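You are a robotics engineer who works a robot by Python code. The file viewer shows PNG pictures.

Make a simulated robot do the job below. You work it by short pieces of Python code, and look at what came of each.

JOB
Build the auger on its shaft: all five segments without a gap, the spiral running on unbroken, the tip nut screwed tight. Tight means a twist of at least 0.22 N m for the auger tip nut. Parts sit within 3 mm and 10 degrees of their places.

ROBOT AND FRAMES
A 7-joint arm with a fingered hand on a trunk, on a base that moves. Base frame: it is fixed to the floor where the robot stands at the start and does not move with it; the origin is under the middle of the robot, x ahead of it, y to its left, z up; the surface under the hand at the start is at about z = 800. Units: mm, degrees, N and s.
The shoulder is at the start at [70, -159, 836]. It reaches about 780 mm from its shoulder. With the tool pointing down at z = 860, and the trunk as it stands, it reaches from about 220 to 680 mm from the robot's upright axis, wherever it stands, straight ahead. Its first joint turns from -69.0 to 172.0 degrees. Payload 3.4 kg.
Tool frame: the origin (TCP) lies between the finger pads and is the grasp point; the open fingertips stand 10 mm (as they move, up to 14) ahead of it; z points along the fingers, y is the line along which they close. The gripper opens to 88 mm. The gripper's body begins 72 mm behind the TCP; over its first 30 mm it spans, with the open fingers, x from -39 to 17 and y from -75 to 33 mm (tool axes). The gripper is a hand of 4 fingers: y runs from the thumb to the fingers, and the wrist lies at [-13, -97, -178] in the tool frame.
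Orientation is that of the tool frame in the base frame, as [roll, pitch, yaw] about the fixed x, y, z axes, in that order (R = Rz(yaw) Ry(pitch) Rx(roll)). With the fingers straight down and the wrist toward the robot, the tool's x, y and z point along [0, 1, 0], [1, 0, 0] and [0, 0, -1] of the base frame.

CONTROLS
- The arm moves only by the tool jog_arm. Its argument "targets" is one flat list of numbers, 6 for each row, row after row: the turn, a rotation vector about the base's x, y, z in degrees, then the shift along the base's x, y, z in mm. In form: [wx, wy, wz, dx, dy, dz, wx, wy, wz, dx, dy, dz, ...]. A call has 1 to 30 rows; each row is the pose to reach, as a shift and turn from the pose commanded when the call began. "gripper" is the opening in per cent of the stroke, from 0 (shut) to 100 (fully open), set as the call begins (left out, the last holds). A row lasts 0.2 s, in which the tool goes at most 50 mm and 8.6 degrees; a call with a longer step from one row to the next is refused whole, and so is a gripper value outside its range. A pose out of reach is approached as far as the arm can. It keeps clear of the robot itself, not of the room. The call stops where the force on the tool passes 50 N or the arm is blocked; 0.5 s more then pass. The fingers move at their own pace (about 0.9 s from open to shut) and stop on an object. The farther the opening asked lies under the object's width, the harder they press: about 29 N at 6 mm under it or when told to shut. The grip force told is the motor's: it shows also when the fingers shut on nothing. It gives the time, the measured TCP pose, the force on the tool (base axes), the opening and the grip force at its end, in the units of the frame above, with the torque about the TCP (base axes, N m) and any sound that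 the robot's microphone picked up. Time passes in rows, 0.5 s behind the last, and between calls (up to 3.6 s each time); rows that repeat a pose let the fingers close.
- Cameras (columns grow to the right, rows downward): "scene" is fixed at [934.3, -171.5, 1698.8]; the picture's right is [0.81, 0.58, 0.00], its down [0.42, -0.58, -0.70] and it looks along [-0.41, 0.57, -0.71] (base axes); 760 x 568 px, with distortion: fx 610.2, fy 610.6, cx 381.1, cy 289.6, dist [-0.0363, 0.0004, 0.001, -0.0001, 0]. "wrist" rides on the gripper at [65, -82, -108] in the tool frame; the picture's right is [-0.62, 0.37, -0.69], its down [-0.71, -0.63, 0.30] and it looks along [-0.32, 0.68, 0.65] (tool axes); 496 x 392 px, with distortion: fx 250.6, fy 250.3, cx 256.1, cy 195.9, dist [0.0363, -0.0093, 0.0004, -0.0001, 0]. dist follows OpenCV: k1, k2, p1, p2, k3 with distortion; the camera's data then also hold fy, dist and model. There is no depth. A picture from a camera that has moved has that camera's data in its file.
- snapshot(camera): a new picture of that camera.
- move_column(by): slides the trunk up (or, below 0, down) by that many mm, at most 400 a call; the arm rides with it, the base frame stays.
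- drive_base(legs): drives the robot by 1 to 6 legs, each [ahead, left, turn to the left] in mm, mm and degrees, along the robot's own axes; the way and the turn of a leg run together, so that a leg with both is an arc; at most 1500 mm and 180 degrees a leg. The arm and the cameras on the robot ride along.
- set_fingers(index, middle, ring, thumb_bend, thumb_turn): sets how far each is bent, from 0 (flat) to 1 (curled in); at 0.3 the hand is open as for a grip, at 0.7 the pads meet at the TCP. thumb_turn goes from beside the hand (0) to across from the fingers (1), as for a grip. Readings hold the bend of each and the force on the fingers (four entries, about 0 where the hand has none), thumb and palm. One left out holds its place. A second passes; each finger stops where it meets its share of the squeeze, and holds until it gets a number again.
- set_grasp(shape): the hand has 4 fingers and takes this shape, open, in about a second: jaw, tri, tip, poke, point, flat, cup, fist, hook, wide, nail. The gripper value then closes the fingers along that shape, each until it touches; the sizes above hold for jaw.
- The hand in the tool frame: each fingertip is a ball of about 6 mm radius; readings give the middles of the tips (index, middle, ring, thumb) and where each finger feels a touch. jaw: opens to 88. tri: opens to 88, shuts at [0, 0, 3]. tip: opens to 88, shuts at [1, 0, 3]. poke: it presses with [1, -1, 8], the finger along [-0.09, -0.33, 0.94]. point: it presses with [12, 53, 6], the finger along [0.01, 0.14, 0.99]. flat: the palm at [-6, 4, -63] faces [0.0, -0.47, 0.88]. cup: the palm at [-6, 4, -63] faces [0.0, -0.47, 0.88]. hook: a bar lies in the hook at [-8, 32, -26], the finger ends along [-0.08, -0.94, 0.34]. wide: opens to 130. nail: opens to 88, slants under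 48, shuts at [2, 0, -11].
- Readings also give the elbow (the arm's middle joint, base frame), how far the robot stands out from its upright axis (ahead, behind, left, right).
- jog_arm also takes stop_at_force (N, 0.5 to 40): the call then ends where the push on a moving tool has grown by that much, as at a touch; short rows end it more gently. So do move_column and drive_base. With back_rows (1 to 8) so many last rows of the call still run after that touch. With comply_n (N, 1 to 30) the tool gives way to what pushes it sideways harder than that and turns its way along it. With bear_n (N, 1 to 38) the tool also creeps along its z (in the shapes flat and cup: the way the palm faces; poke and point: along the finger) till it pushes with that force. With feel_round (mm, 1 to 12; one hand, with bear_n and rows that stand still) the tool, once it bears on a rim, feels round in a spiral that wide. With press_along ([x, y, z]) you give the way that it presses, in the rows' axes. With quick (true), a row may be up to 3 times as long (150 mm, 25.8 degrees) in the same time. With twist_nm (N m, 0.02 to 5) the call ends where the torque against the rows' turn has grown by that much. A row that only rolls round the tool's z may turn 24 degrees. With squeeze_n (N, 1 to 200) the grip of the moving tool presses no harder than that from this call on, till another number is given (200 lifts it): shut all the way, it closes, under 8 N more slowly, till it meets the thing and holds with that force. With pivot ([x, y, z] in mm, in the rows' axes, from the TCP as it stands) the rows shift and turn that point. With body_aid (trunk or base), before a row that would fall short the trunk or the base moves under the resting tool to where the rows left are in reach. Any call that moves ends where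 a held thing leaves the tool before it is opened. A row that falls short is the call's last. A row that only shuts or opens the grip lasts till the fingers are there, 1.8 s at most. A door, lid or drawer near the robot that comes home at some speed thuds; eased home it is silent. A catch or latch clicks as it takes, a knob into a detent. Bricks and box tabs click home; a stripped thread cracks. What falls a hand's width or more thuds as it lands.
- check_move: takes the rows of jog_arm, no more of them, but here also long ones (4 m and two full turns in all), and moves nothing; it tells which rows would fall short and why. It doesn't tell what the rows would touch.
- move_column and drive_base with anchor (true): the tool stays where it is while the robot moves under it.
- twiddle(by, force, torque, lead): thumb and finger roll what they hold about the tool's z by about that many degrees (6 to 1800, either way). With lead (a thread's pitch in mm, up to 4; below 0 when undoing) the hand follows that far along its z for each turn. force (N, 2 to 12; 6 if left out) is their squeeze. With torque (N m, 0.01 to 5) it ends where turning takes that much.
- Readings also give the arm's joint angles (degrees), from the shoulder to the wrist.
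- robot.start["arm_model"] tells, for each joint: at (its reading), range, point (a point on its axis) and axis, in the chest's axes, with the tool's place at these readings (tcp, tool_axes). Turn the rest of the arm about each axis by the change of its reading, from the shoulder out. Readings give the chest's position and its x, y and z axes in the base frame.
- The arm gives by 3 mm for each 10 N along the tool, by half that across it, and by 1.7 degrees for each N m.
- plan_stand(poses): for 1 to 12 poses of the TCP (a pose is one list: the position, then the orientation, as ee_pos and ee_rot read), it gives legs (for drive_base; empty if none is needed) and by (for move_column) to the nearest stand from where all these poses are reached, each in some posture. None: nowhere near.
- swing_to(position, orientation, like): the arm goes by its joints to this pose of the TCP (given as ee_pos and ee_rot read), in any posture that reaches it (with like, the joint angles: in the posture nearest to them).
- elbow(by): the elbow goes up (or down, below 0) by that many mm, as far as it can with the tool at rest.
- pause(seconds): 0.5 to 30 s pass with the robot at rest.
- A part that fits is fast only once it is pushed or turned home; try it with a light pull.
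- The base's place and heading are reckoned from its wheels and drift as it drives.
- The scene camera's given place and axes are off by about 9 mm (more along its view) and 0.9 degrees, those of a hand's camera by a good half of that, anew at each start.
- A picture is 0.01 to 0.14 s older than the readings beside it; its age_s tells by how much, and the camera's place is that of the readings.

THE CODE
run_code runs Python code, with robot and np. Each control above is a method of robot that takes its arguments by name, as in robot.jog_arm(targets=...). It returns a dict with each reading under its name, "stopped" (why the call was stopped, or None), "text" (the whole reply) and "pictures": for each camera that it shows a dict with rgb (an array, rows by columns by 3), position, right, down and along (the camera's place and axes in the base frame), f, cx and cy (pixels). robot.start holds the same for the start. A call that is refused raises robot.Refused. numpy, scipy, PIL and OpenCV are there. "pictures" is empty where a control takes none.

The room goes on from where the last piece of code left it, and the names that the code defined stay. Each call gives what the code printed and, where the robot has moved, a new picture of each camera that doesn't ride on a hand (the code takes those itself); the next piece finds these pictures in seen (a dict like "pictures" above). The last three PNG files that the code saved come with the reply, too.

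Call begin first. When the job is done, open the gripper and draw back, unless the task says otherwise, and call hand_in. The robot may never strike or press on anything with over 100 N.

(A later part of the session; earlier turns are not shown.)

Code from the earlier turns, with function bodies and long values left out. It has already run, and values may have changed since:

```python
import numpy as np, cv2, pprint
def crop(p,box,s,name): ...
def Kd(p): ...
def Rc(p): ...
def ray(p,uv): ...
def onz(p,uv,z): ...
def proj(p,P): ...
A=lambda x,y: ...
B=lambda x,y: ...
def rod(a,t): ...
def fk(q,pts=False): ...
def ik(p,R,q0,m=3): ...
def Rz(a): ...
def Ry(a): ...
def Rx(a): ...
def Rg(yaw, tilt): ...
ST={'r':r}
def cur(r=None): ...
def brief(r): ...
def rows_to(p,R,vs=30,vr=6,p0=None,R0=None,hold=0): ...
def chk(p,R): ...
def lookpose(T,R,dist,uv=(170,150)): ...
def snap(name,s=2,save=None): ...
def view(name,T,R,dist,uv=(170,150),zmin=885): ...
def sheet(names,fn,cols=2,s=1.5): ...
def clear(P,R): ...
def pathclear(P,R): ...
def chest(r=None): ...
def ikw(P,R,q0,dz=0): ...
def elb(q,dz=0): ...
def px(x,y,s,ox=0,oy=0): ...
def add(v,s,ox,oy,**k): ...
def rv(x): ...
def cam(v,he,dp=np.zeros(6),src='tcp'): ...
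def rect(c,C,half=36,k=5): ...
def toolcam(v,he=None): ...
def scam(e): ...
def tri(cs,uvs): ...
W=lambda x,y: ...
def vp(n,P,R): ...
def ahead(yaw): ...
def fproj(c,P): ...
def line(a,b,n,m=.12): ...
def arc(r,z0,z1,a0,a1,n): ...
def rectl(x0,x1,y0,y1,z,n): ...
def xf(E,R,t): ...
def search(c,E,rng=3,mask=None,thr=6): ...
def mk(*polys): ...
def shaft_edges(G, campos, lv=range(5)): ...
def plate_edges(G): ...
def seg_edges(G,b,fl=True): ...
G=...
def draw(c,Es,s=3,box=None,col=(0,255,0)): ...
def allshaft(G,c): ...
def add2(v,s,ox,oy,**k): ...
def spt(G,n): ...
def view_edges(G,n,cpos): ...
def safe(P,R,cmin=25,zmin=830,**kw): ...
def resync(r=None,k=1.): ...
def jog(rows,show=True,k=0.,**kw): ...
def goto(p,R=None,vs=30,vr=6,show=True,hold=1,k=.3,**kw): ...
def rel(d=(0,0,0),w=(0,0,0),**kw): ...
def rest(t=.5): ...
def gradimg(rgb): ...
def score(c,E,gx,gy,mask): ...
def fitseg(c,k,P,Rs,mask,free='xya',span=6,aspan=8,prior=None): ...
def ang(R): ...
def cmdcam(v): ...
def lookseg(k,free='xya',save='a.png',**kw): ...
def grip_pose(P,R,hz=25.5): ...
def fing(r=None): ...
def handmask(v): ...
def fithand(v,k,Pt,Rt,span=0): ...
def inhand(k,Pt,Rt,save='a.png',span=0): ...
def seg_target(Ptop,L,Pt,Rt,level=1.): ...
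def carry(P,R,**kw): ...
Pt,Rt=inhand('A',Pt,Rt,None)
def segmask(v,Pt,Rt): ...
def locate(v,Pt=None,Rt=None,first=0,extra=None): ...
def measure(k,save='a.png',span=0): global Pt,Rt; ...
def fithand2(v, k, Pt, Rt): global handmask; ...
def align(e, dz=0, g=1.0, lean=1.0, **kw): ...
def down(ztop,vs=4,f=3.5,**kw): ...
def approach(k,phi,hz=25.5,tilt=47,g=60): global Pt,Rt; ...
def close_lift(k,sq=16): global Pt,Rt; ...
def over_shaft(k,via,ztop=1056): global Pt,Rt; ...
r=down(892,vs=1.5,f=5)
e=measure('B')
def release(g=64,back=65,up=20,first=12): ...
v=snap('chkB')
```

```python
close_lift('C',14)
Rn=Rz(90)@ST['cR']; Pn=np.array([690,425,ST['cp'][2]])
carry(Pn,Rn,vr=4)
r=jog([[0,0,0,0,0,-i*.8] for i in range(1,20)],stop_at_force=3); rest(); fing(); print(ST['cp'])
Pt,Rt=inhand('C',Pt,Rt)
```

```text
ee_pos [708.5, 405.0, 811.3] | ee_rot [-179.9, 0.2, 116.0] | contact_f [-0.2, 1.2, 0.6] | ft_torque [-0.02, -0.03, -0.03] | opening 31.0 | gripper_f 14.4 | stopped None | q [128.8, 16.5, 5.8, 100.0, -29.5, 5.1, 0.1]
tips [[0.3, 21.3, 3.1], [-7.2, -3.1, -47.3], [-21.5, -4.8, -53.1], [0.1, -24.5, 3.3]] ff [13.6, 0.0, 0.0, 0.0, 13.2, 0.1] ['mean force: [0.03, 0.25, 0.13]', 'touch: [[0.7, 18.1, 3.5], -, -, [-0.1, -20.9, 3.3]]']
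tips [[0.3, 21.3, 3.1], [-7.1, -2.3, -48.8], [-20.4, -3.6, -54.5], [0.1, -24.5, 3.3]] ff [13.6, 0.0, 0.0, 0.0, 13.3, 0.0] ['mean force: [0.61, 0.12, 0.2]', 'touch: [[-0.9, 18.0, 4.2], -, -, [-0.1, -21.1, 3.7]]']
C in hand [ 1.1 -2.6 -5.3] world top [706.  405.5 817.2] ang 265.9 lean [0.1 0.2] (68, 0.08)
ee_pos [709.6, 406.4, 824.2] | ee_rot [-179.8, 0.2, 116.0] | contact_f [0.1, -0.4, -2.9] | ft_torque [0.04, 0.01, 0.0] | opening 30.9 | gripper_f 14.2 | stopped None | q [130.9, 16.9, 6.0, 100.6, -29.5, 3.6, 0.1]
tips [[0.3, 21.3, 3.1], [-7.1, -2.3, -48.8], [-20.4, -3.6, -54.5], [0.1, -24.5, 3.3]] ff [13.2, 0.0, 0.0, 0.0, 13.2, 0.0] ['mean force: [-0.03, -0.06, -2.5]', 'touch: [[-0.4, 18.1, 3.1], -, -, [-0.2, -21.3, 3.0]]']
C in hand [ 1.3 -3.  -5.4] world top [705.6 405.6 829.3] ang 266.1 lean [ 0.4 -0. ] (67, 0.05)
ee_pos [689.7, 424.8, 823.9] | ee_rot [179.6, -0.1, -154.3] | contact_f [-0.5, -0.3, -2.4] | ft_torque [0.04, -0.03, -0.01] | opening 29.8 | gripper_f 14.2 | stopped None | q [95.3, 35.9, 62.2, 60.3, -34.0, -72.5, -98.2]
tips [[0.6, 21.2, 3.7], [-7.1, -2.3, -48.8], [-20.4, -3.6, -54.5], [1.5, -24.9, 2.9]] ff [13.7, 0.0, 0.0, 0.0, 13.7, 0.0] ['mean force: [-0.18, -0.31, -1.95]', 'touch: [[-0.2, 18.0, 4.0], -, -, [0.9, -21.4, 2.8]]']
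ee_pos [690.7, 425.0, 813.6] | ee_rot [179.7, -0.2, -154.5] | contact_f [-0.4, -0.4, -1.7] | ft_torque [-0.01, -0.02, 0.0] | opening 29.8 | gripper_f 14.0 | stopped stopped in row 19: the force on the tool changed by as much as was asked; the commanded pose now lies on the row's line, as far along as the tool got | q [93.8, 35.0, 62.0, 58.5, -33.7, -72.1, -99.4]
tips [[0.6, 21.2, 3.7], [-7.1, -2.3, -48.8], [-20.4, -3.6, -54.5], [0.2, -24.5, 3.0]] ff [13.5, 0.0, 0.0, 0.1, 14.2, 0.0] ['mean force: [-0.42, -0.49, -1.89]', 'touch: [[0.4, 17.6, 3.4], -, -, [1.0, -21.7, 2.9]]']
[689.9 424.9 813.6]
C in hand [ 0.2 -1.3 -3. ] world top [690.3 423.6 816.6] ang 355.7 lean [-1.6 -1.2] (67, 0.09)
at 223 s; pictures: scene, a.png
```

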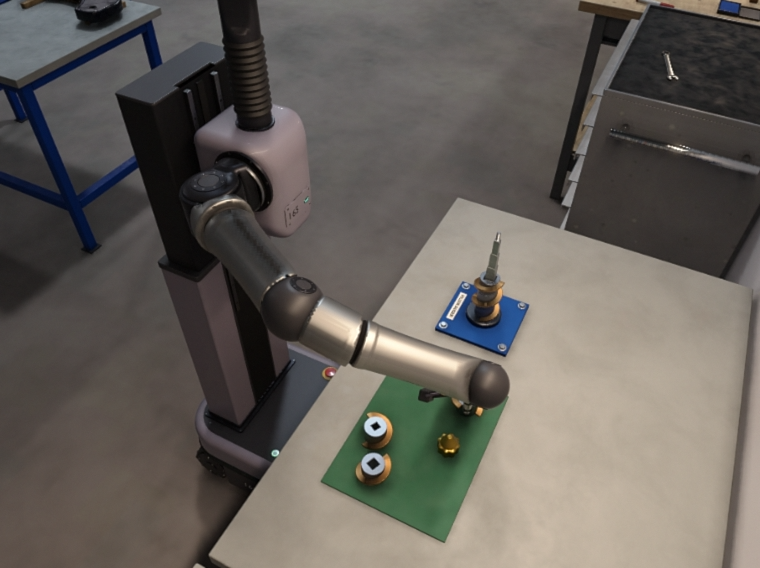

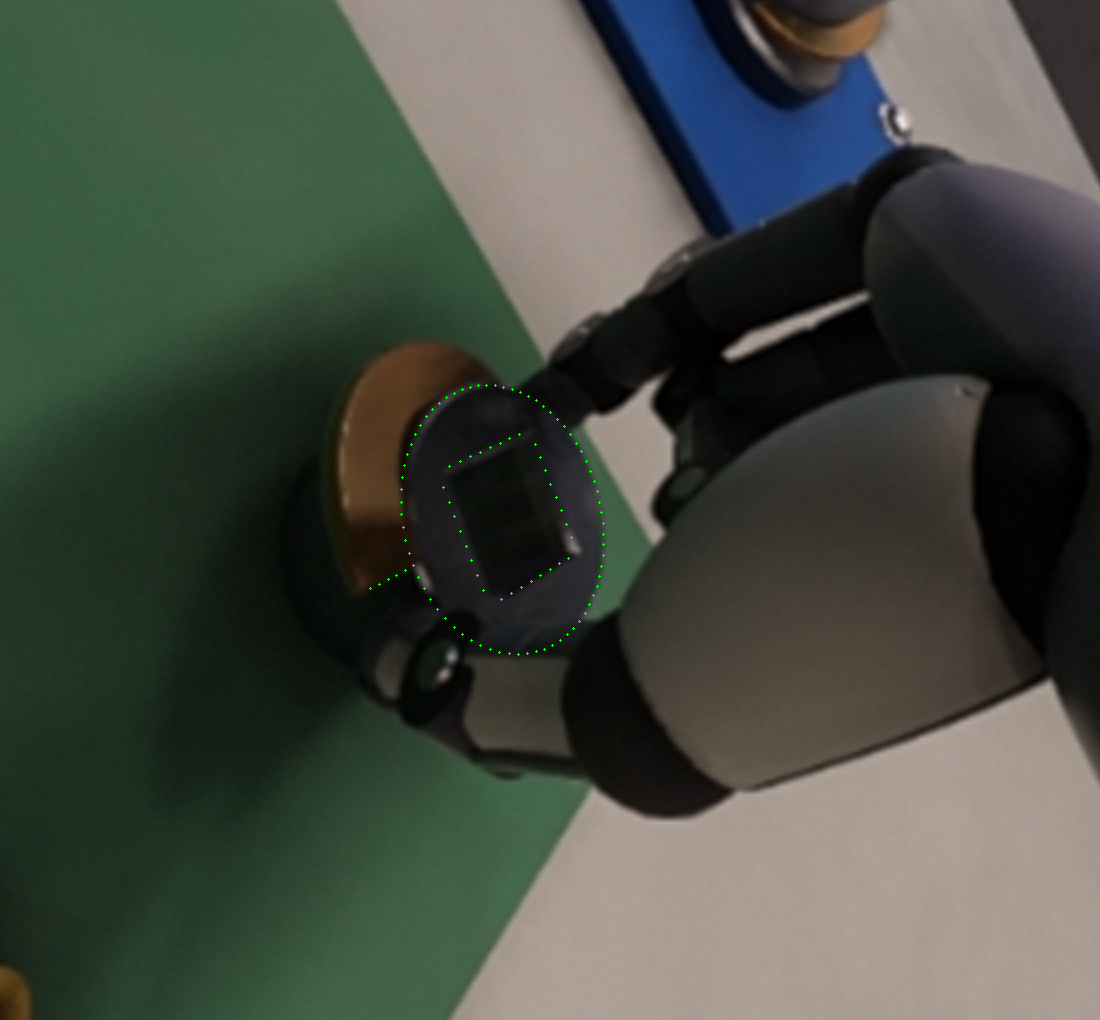

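```python
rel([0,0,-1.6],hold=3); fing()
r=jog([[0]*6]*3,gripper=60)
rel([0,0,55],vs=8,hold=1)
G['Cx'],G['Cy'],G['Ca']=690,424.5,356
safe([690,425,875],Rg(20,15),zmin=820,vr=6)
P,R=lookseg('C',save=None); G['Cx'],G['Cy'],G['Ca']=P[0],P[1],ang(R)
approach('C',310,26)
```

```text
ee_pos [690.2, 425.2, 813.2] | ee_rot [179.6, -0.1, -154.4] | contact_f [1.0, -0.3, 1.6] | ft_torque [-0.04, -0.03, 0.0] | opening 29.8 | gripper_f 13.5 | stopped None | q [93.8, 35.2, 62.0, 58.8, -33.7, -71.8, -99.4]
tips [[0.6, 21.2, 3.7], [-7.1, -2.3, -48.8], [-20.4, -3.6, -54.5], [0.2, -24.5, 3.0]] ff [14.0, 0.0, 0.0, 0.0, 13.9, 0.1] ['mean force: [1.07, 0.3, 1.11]', 'touch: [[0.2, 18.2, 3.6], -, -, [-0.1, -20.6, 3.1]]']
ee_pos [689.9, 424.4, 813.4] | ee_rot [179.6, -0.2, -154.4] | contact_f [-0.6, 1.1, -0.3] | ft_torque [0.01, -0.01, 0.0] | opening 54.4 | gripper_f 0.0 | stopped None | q [93.9, 35.2, 61.9, 58.9, -33.7, -71.9, -99.4]
ee_pos [690.3, 424.1, 865.6] | ee_rot [179.6, -0.2, -154.4] | contact_f [0.4, -0.7, 0.1] | ft_torque [-0.01, -0.03, -0.02] | opening 54.4 | gripper_f 0.0 | stopped None | q [100.6, 37.0, 61.6, 62.3, -33.1, -75.3, -95.4]
ee_pos [689.6, 423.3, 872.9] | ee_rot [-180.0, -15.1, 110.0] | contact_f [-0.7, -0.2, -0.5] | ft_torque [0.02, 0.03, 0.02] | opening 54.4 | gripper_f 0.2 | stopped None | q [136.5, 30.4, 13.3, 104.6, -34.6, -4.2, 8.9]
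C seen at [692.  423.3 816. ] 355.2 tilt [0. 0.] (48, 0.17)
C seen at [691.5 423.1 816. ] 354.2 tilt [0. 0.] (50, 0.13)
ee_pos [689.2, 420.9, 811.5] | ee_rot [179.8, -47.0, 34.4] | contact_f [-0.1, -0.1, 0.1] | ft_torque [-0.01, -0.01, -0.02] | opening 54.4 | gripper_f 0.0 | stopped None | q [122.5, 3.9, 11.0, 117.3, 31.8, 57.1, 45.3]
tips [[0.3, 32.2, 3.5], [-6.6, -3.7, -39.5], [-21.3, -5.7, -45.5], [0.1, -33.0, 2.8]] ff [0.0, 0.1, 0.1, 0.0, 0.1, 0.0] ['mean force: [0.14, 0.07, -0.07]']
C seen at [692.1 423.9 816. ] 353.5 tilt [0. 0.] (59, 0.16)
C in hand [ 5.  -0.6  0.3] world top [692.5 423.7 815.2] ang 355.5 lean [-0.9  0.7] (108, 0.07)
grip centre [691.5 423.1 810. ]
at 241 s; pictures: scene, a.png
```

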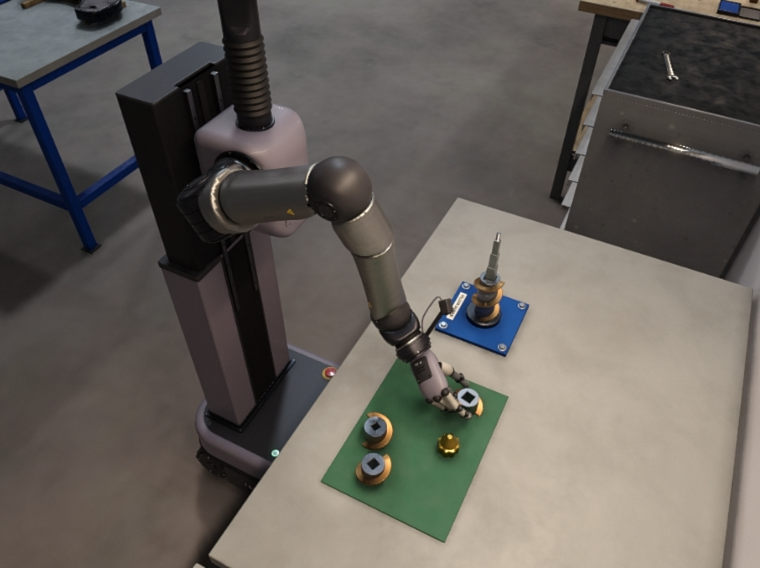

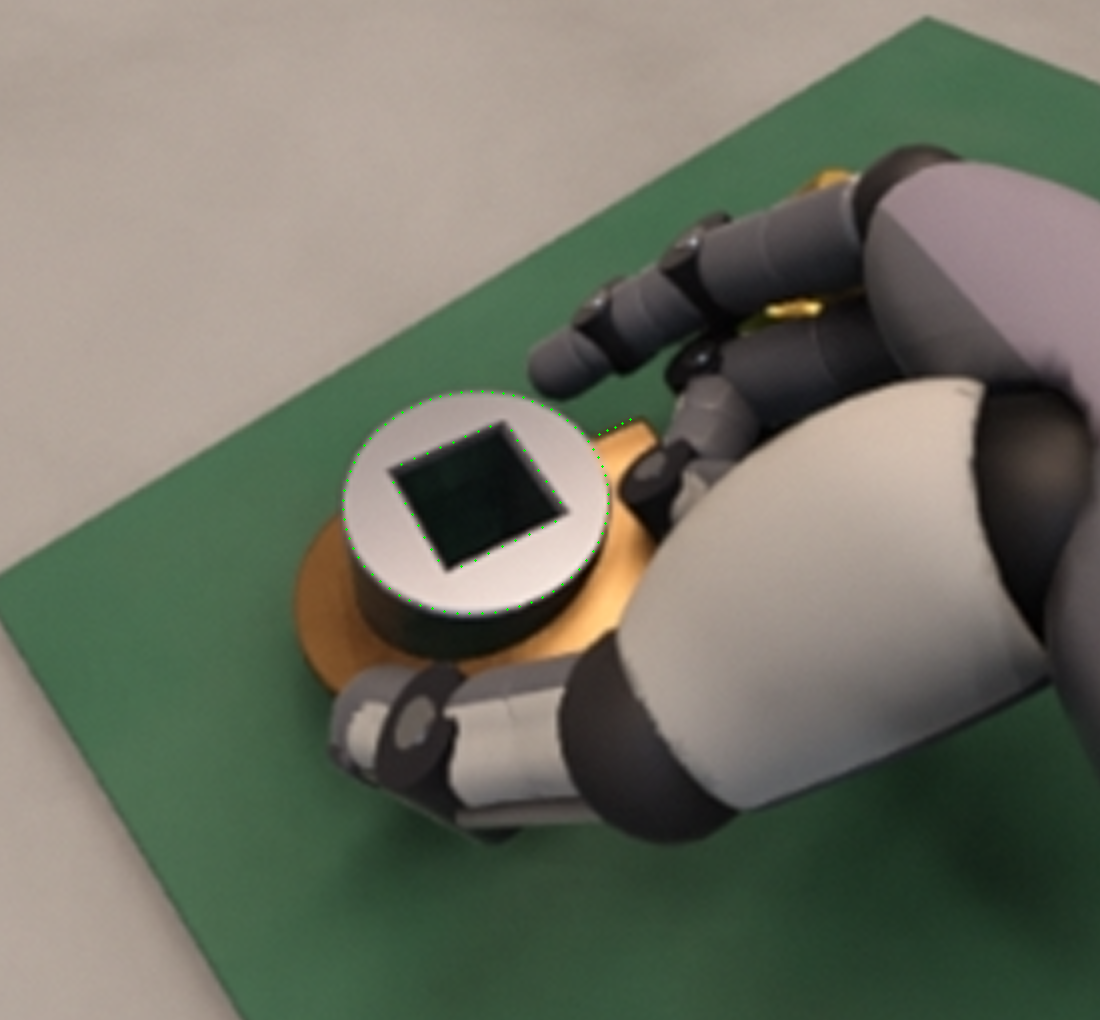

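```python
rel([0,0,-.7],show=False); Pt=Pt+ST['cR'].T@[0,0,.7]
close_lift('C')
```

```text
ee_pos [689.5, 422.3, 811.8] | ee_rot [-179.7, -46.9, 34.0] | contact_f [-0.6, 0.8, 0.3] | ft_torque [0.02, 0.01, -0.01] | opening 31.2 | gripper_f 15.9 | stopped None | q [122.4, 3.9, 11.0, 117.1, 31.8, 57.0, 45.3]
tips [[0.8, 20.3, 3.0], [-7.1, -2.8, -47.9], [-21.7, -6.2, -53.3], [-0.7, -27.3, 3.3]] ff [14.8, 0.0, 0.1, 0.0, 15.4, 0.0] ['mean force: [0.01, 0.19, -0.06]', 'touch: [[0.4, 17.3, 2.5], -, -, [-5.9, -28.8, 9.1]]']
tips [[0.8, 20.3, 3.0], [-6.8, -2.0, -50.2], [-20.8, -4.4, -55.8], [0.8, -27.4, 2.7]] ff [15.1, 0.0, 0.1, 0.0, 15.4, 0.0] ['mean force: [-0.82, 0.45, 0.0]', 'touch: [[1.6, 16.5, 3.3], -, -, [-4.1, -30.1, 8.6]]']
C in hand [ 6.5 -1.2 -0.6] world top [693.5 425.1 816.3] ang 355.6 lean [-2.   1.9] (96, 0.06)
ee_pos [690.6, 422.9, 822.8] | ee_rot [180.0, -46.9, 34.2] | contact_f [-0.3, 0.7, -2.2] | ft_torque [0.0, 0.03, 0.03] | opening 31.1 | gripper_f 16.2 | stopped None | q [124.7, 4.0, 11.1, 118.1, 32.8, 56.1, 44.3]
tips [[0.5, 20.7, 3.3], [-6.8, -2.0, -50.2], [-20.8, -4.4, -55.8], [1.9, -27.1, 3.5]] ff [14.2, 0.0, 0.0, 0.0, 14.2, 0.0] ['mean force: [-0.04, -0.11, -2.55]', 'touch: [[0.4, 17.9, 4.1], -, -, [-3.1, -29.3, 9.0]]']
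C in hand [ 6.7 -0.4 -0.3] world top [694.2 424.7 828.2] ang 354.1 lean [-1.9 -0.2] (96, 0.07)
at 250 s; pictures: scene, a.png
```

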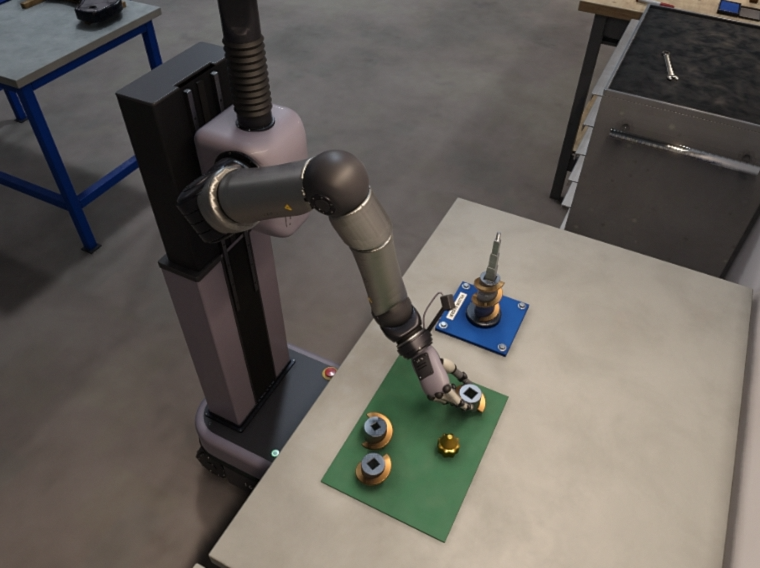

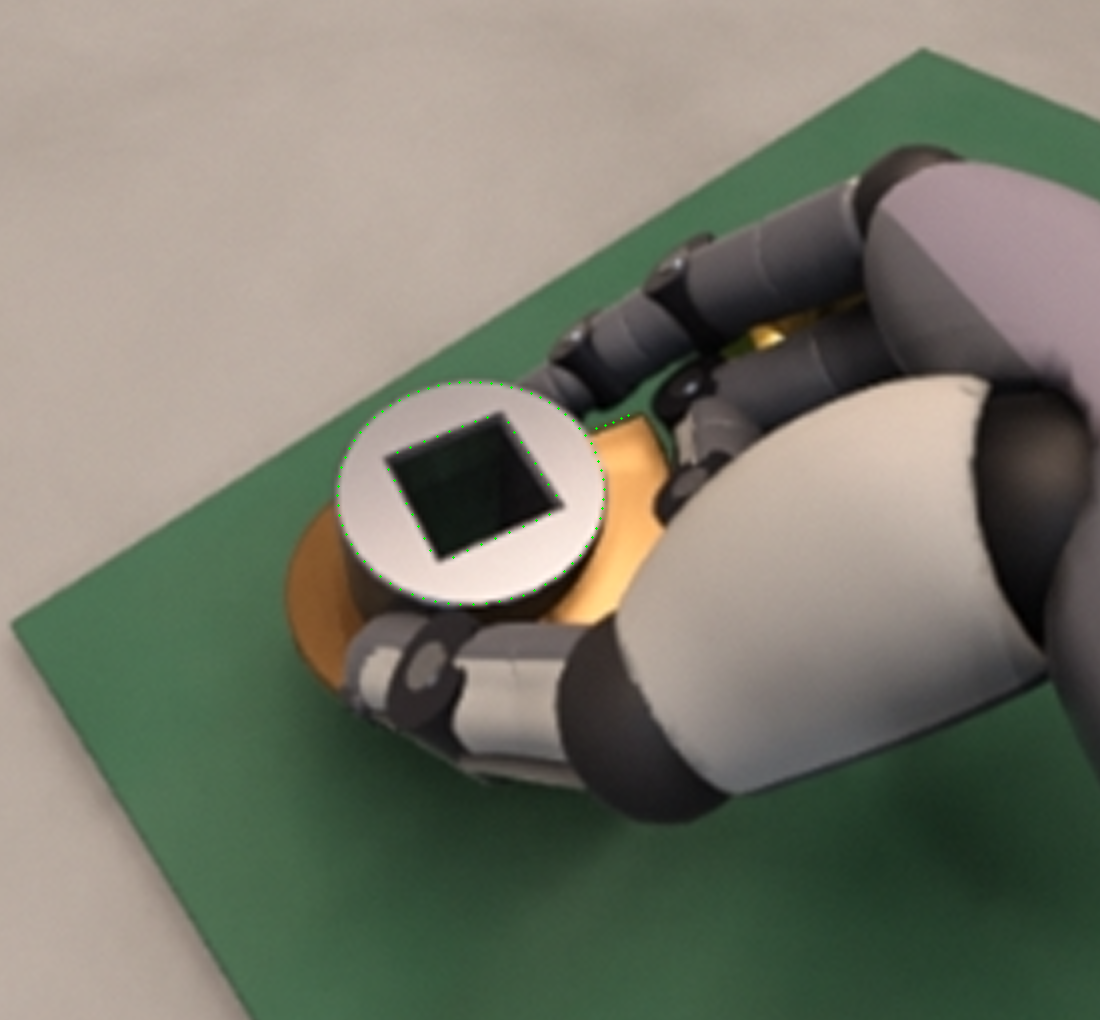

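```python
r=jog([[0,0,0,0,0,-i*.8] for i in range(1,16)]+[[0,0,0,0,0,-12]]*2,stop_at_force=4); rest(); fing(); print(ST['cp'])
r=jog([[0]*6]*3,gripper=60)
G['Cx'],G['Cy'],G['Ca']=693,424,355
P,R=lookseg('C',save=None)
Rq=Rg(355+307,47); T=grip_pose(P,Rq,27.2); goto(T,Rq,vs=1,vr=1,k=0,stop_at_force=3,hold=2)
P,R=lookseg('C',save=None); Pt=ST['cR'].T@(P-ST['cp']); Rt=ST['cR'].T@R
Pt,Rt=inhand('C',Pt,Rt); print('grip centre',ST['cp']+ST['cR']@[.3,-.6,3])
```

```text
ee_pos [691.2, 421.5, 810.6] | ee_rot [179.9, -46.9, 34.3] | contact_f [0.8, -0.9, -1.9] | ft_torque [0.01, -0.01, 0.0] | opening 29.9 | gripper_f 16.1 | stopped None | q [122.2, 4.0, 11.1, 116.8, 31.9, 57.1, 45.1]
tips [[0.5, 20.7, 3.3], [-6.8, -2.0, -50.2], [-20.8, -4.4, -55.8], [0.4, -27.7, 3.4]] ff [14.8, 0.1, 0.0, 0.1, 14.5, 0.0] ['mean force: [0.17, -0.15, -1.35]', 'touch: [[1.1, 18.9, 3.3], -, -, [-4.2, -28.7, 8.4]]']
[690.9 421.9 811.1]
ee_pos [691.2, 421.7, 810.7] | ee_rot [179.7, -46.9, 34.4] | contact_f [-0.8, 0.6, -0.2] | ft_torque [0.0, -0.01, 0.02] | opening 54.9 | gripper_f 0.0 | stopped None | q [122.2, 3.9, 11.1, 116.8, 31.9, 57.0, 45.1]
C seen at [693.7 424.  816. ] 352.8 tilt [0. 0.] (58, 0.22)
ee_pos [692.0, 422.6, 812.4] | ee_rot [-179.9, -46.8, 32.2] | contact_f [-0.5, 0.3, 1.2] | ft_torque [-0.01, 0.02, 0.0] | opening 55.0 | gripper_f 0.1 | stopped None | q [122.4, 3.4, 11.8, 116.4, 35.0, 57.2, 44.5]
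C seen at [694.5 424.1 816. ] 352.6 tilt [0. 0.] (59, 0.31)
C in hand [ 4.3 -0.2  0.3] world top [694.6 424.1 815.9] ang 354.5 lean [-1.2  0.8] (104, 0.06)
grip centre [693.7 424.  811.2]
at 257 s; pictures: scene, a.png
```

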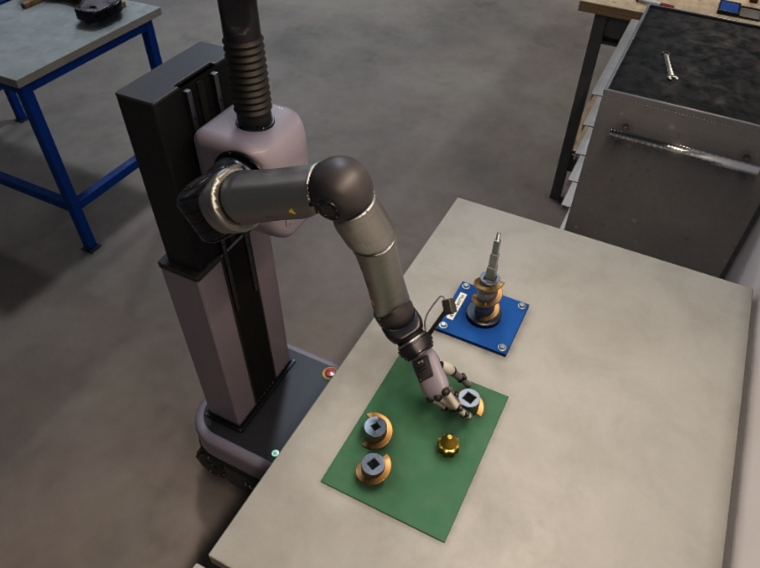

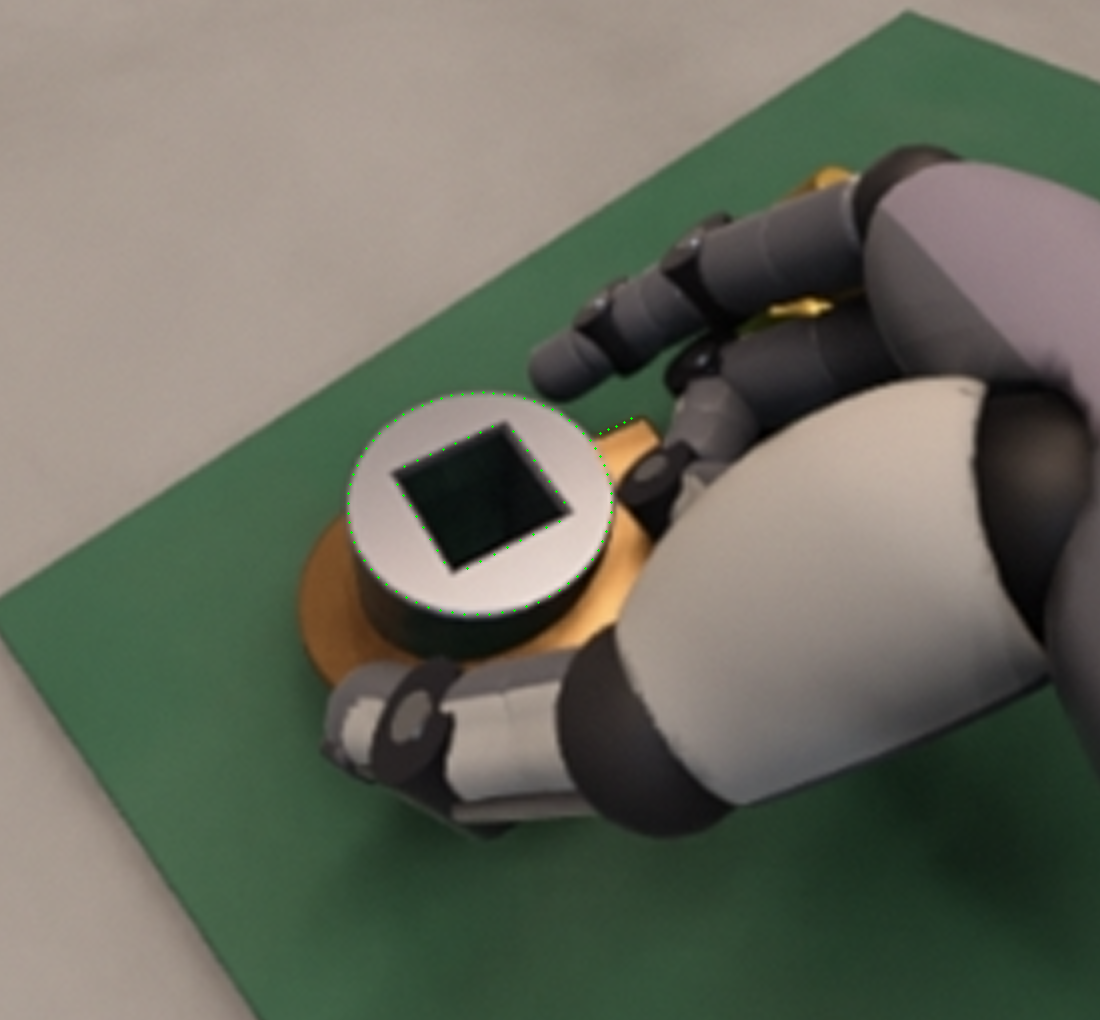

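```python
close_lift('C')
```

```text
ee_pos [693.6, 422.3, 812.2] | ee_rot [-179.7, -46.8, 32.1] | contact_f [0.2, 0.1, 0.7] | ft_torque [-0.02, 0.01, -0.01] | opening 30.4 | gripper_f 16.4 | stopped None | q [122.3, 3.4, 11.7, 116.0, 35.0, 56.9, 44.3]
tips [[-0.3, 19.5, 2.6], [-6.4, -3.0, -48.0], [-21.0, -6.7, -52.2], [0.4, -24.0, 2.3]] ff [14.9, 0.1, 0.1, 0.1, 14.9, 0.0] ['mean force: [0.06, -0.05, -0.09]', 'touch: [[0.0, 17.9, 2.2], -, -, [-0.2, -21.4, 2.5]]']
tips [[-0.3, 19.5, 2.6], [-6.8, -2.4, -49.3], [-21.6, -3.8, -54.7], [0.4, -24.0, 2.3]] ff [14.7, 0.0, 0.0, 0.0, 14.9, 0.0] ['mean force: [0.01, 0.28, 0.02]', 'touch: [[0.1, 17.5, 2.7], -, -, [0.4, -21.3, 1.9]]']
C in hand [ 3.3 -0.8 -0.5] world top [694.  424.  815.7] ang 355.5 lean [-1.7  0.3] (84, 0.04)
ee_pos [692.8, 422.1, 823.9] | ee_rot [-179.7, -46.8, 32.1] | contact_f [-0.4, 0.2, -2.0] | ft_torque [-0.03, 0.01, -0.02] | opening 30.0 | gripper_f 15.8 | stopped None | q [124.8, 3.6, 11.9, 117.4, 35.9, 56.1, 43.5]
tips [[-0.3, 19.5, 2.6], [-6.8, -2.4, -49.3], [-21.6, -3.8, -54.7], [-0.4, -23.7, 3.4]] ff [14.9, 0.0, 0.1, 0.0, 14.9, 0.1] ['mean force: [-0.04, -0.1, -2.52]', 'touch: [[0.3, 18.6, 3.1], -, -, [0.8, -21.5, 1.5]]']
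C in hand [ 3.1 -0.9 -0.5] world top [693.9 424.  827.6] ang 355.7 lean [-2.2  0. ] (84, 0.04)
at 264 s; pictures: scene, a.png
```

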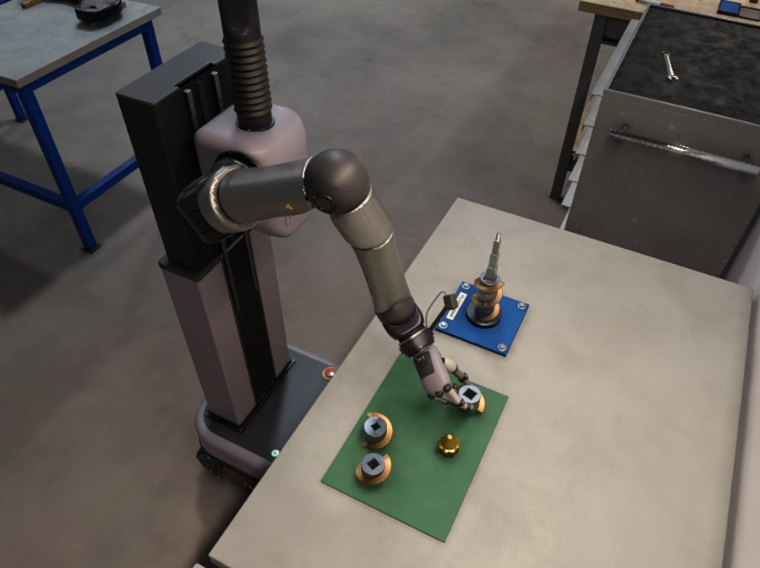

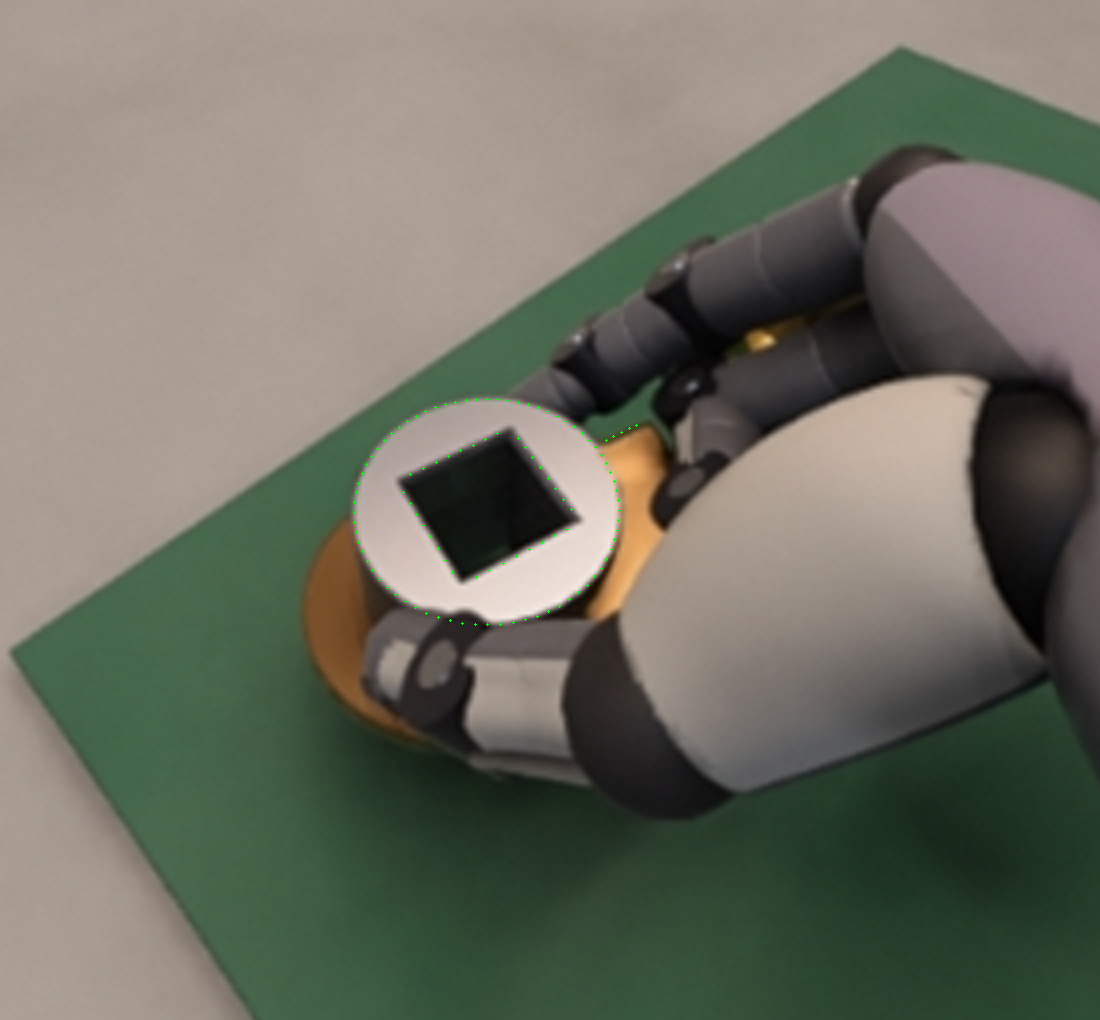

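```python
e=over_shaft('C',[((690,470),None)])
print(chk(ST['cp']+[0,0,-130],ST['cR']))
```

```text
tips [[-0.3, 19.5, 2.6], [-6.8, -2.4, -49.3], [-21.6, -3.8, -54.7], [-0.4, -23.7, 3.4]] ff [14.9, 0.0, 0.0, 0.0, 15.0, 0.0] ['mean force: [-0.28, -0.04, -2.23]', 'touch: [[0.5, 17.8, 3.6], -, -, [0.3, -21.0, 1.6]]']
tips [[-0.3, 19.5, 2.6], [-6.8, -2.4, -49.3], [-21.6, -3.8, -54.7], [0.9, -23.8, 2.8]] ff [15.1, 0.0, 0.0, 0.1, 15.2, 0.0] ['mean force: [0.48, 0.1, -2.46]', 'touch: [[-0.6, 18.6, 3.0], -, -, [-0.4, -20.6, 1.9]]']
C in hand [ 2.9 -0.4  0.2] world top [ 691.2  471.9 1055.9] ang 8.4 lean [ 0.6 -0.4] (78, 0.07)
ee_pos [606.3, 633.9, 1055.1] | ee_rot [-179.1, -45.3, 46.2] | contact_f [0.7, -1.0, -3.0] | ft_torque [-0.01, 0.04, 0.02] | opening 29.8 | gripper_f 16.3 | stopped None | q [155.9, 0.6, 49.4, 113.8, 86.9, 55.9, -5.3]
tips [[0.3, 20.4, 3.3], [-6.8, -2.4, -49.3], [-21.6, -3.8, -54.7], [0.9, -23.8, 2.8]] ff [15.1, 0.0, 0.1, 0.0, 15.1, 0.0] ['mean force: [-0.36, 0.39, -2.68]', 'touch: [[-0.6, 18.1, 2.5], -, -, [1.0, -20.3, 2.3]]']
ee_pos [605.7, 630.2, 1054.6] | ee_rot [-179.2, -45.3, 46.3] | contact_f [-0.5, -0.4, -2.6] | ft_torque [-0.02, 0.0, 0.02] | opening 29.7 | gripper_f 16.7 | stopped None | q [156.1, 1.0, 49.2, 114.6, 86.4, 55.7, -4.9]
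C top [  -1.2    0.4 1052.3] bot [  -0.7   -0.1 1020.3] da 1.9 lean [-0.9  0.9] | Pt [ 2.4 -0.5  0.1] dp [-0.8  0.6 -3.4 -0.1 -0.1 -0.1] (83, 0.06) (37, 0.14)
every row is in reach
fingertips at the last pose, as now bent (base frame): [[622.0, 615.0, 920.0], [577.0, 600.0, 952.0], [566.0, 591.0, 946.0], [590.0, 646.0, 920.0]]
at 274 s; pictures: scene, a.png
```

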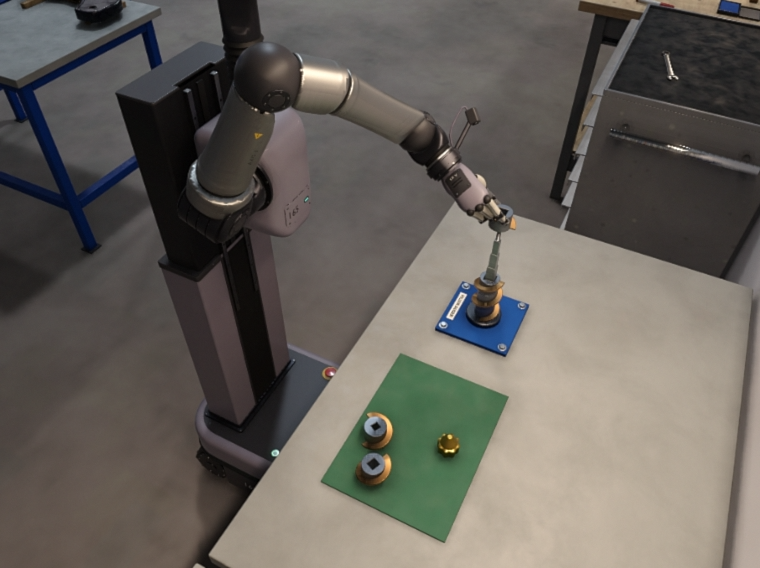

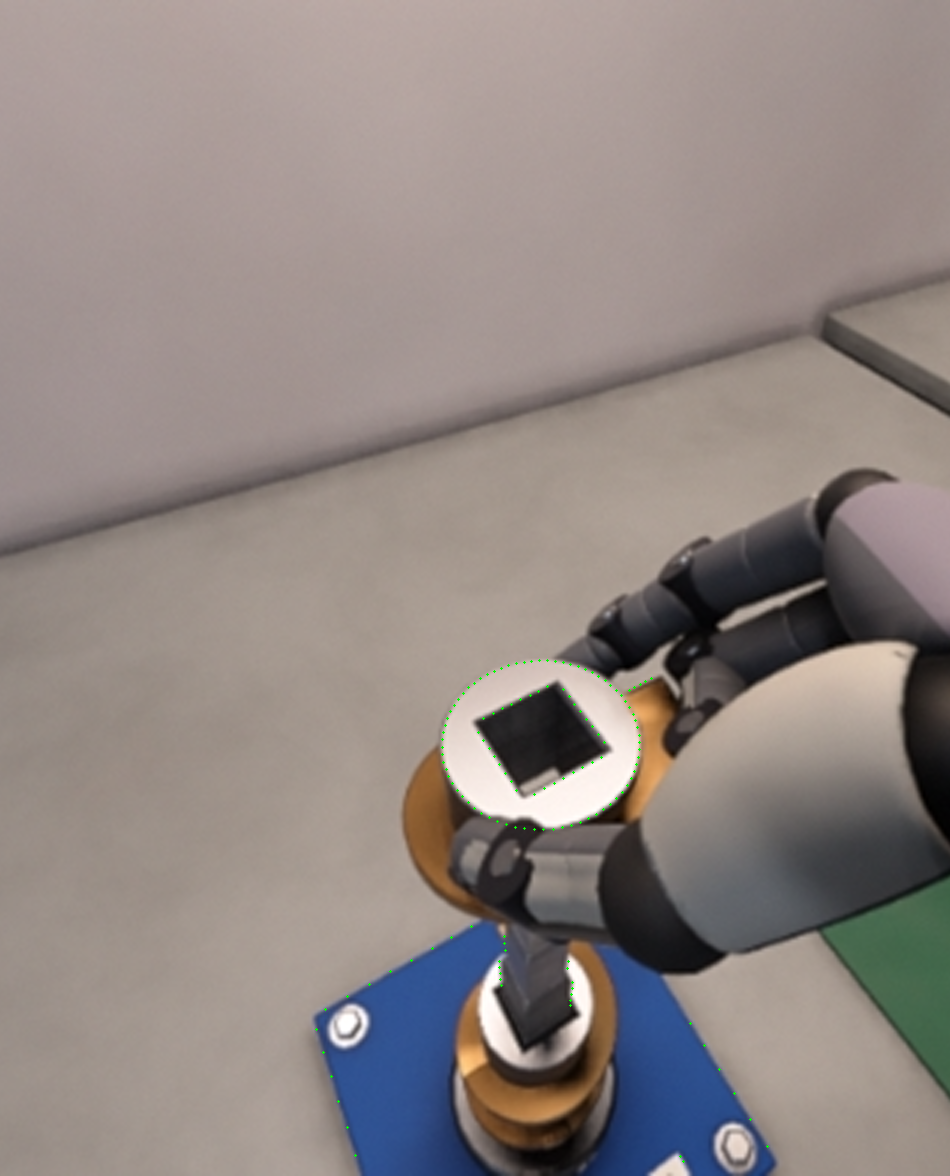

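```python
align(e,g=.6,lean=.5)
r=down(1001); e=measure('C',None)
if not r['stopped']:
    align(e,g=.6,lean=.5); r=down(968,vs=2.5); e=measure('C')
```

```text
ee_pos [605.6, 629.3, 1053.0] | ee_rot [-179.0, -45.3, 45.0] | contact_f [0.1, 0.2, -2.0] | ft_torque [0.01, -0.04, 0.02] | opening 29.7 | gripper_f 16.0 | stopped None | q [156.0, 0.5, 49.3, 114.1, 87.2, 56.5, -4.6]
ee_pos [605.8, 626.9, 999.3] | ee_rot [-179.0, -45.3, 45.0] | contact_f [-0.3, 0.2, -2.9] | ft_torque [-0.01, 0.04, -0.02] | opening 29.7 | gripper_f 16.0 | stopped None | q [151.1, -4.2, 46.0, 117.0, 78.7, 55.1, 7.3]
tips [[0.3, 20.4, 3.3], [-6.8, -2.4, -49.3], [-21.6, -3.8, -54.7], [-0.7, -23.8, 3.3]] ff [15.3, 0.0, 0.1, 0.0, 15.4, 0.0] ['mean force: [0.17, -0.04, -2.78]', 'touch: [[-0.4, 17.4, 2.7], -, -, [-1.1, -21.4, 1.9]]']
C top [  0.4  -3.1 996.7] bot [  0.6  -3.5 964.7] da 0.5 lean [-0.4  0.8] | Pt [ 2.4 -0.5  0.1] dp [ 0.2 -2.7 -4.2 -0.1 -0.1  0.1] (79, 0.06) (28, 0.06)
ee_pos [605.0, 629.5, 997.8] | ee_rot [-178.9, -45.1, 44.4] | contact_f [-1.3, 0.9, -2.8] | ft_torque [-0.02, 0.02, 0.0] | opening 29.7 | gripper_f 16.3 | stopped None | q [150.8, -4.8, 46.4, 116.2, 79.5, 55.6, 7.1]
ee_pos [605.1, 629.3, 965.4] | ee_rot [-178.3, -45.3, 43.9] | contact_f [-0.2, 0.0, -2.7] | ft_torque [0.02, 0.0, 0.01] | opening 29.7 | gripper_f 15.7 | stopped None | q [147.1, -7.4, 44.4, 117.0, 74.5, 55.4, 13.9]
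tips [[0.3, 20.4, 3.3], [-6.8, -2.4, -49.3], [-21.6, -3.8, -54.7], [-0.7, -23.8, 3.3]] ff [15.4, 0.0, 0.0, 0.1, 15.2, 0.1] ['mean force: [0.32, 0.01, -3.44]', 'touch: [[-0.6, 17.7, 2.7], -, -, [0.9, -21.2, 1.8]]']
C top [ -1.   -0.6 964.9] bot [ -0.6  -0.4 932.9] da -0.1 lean [-0.8 -0.4] | Pt [ 2.4 -0.5  0.1] dp [-1.  -2.1 -3.2 -0.2 -0.  -0.2] (67, 0.04) (36, 0.09)
at 283 s; pictures: scene, a.png
```

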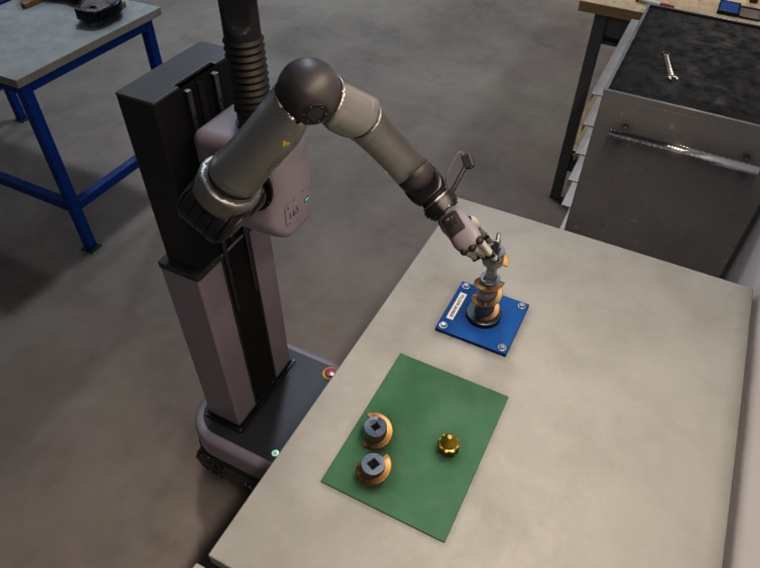

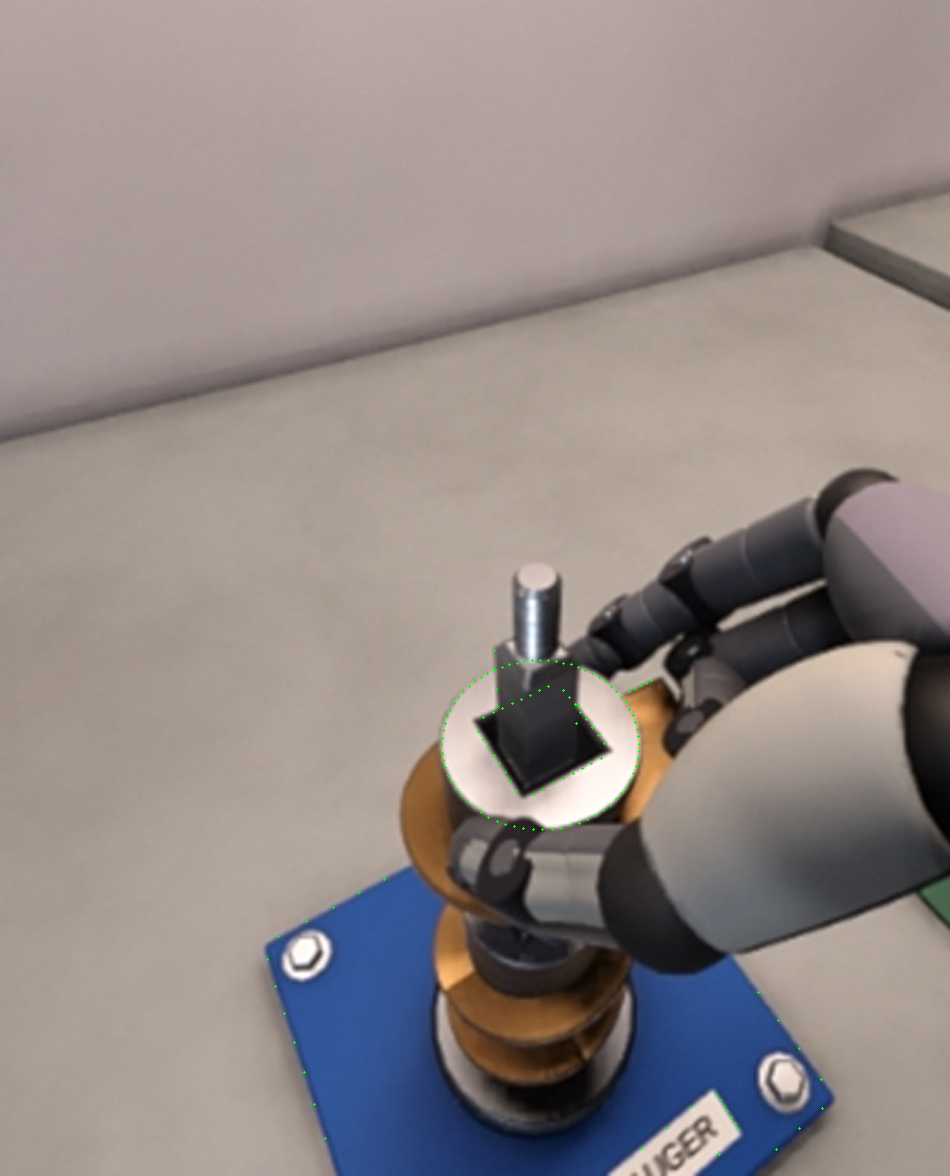

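```python
rel([.6,.4,0],show=False)
r=down(926,vs=1.5,f=5)
rest(); fing(); e=measure('C')
```

```text
ee_pos [607.3, 629.2, 926.2] | ee_rot [-178.9, -45.6, 44.6] | contact_f [-0.2, -0.1, 1.3] | ft_torque [-0.05, -0.07, 0.03] | opening 29.7 | gripper_f 16.0 | stopped stopped in row 30: the force on the tool changed by as much as was asked; the commanded pose now lies on the row's line, as far along as the tool got | q [141.3, -11.3, 41.5, 116.3, 68.3, 56.4, 21.4]
tips [[0.3, 20.4, 3.3], [-6.8, -2.4, -49.3], [-21.6, -3.8, -54.7], [1.2, -23.7, 3.3]] ff [15.1, 0.0, 0.1, 0.1, 15.2, 0.2] ['touch: [[0.1, 18.6, 3.9], -, -, [1.0, -21.4, 2.6]]']
tips [[0.3, 20.4, 3.3], [-6.8, -2.4, -49.3], [-21.6, -3.8, -54.7], [1.2, -23.7, 3.3]] ff [15.2, 0.0, 0.0, 0.1, 15.0, 0.0] ['mean force: [-0.23, -0.17, 0.56]', 'touch: [[-0.2, 17.8, 4.4], -, -, [0.7, -21.2, 1.7]]']
C top [  0.1  -0.1 926.6] bot [  0.1  -0.2 894.6] da -0.7 lean [0.1 0.1] | Pt [ 3.2 -0.6  0.1] dp [-0.8 -2.4 -1.8 -0.4 -0.6 -0.1] (44, 0.05) (50, 0.09)
at 290 s; pictures: scene, a.png
```

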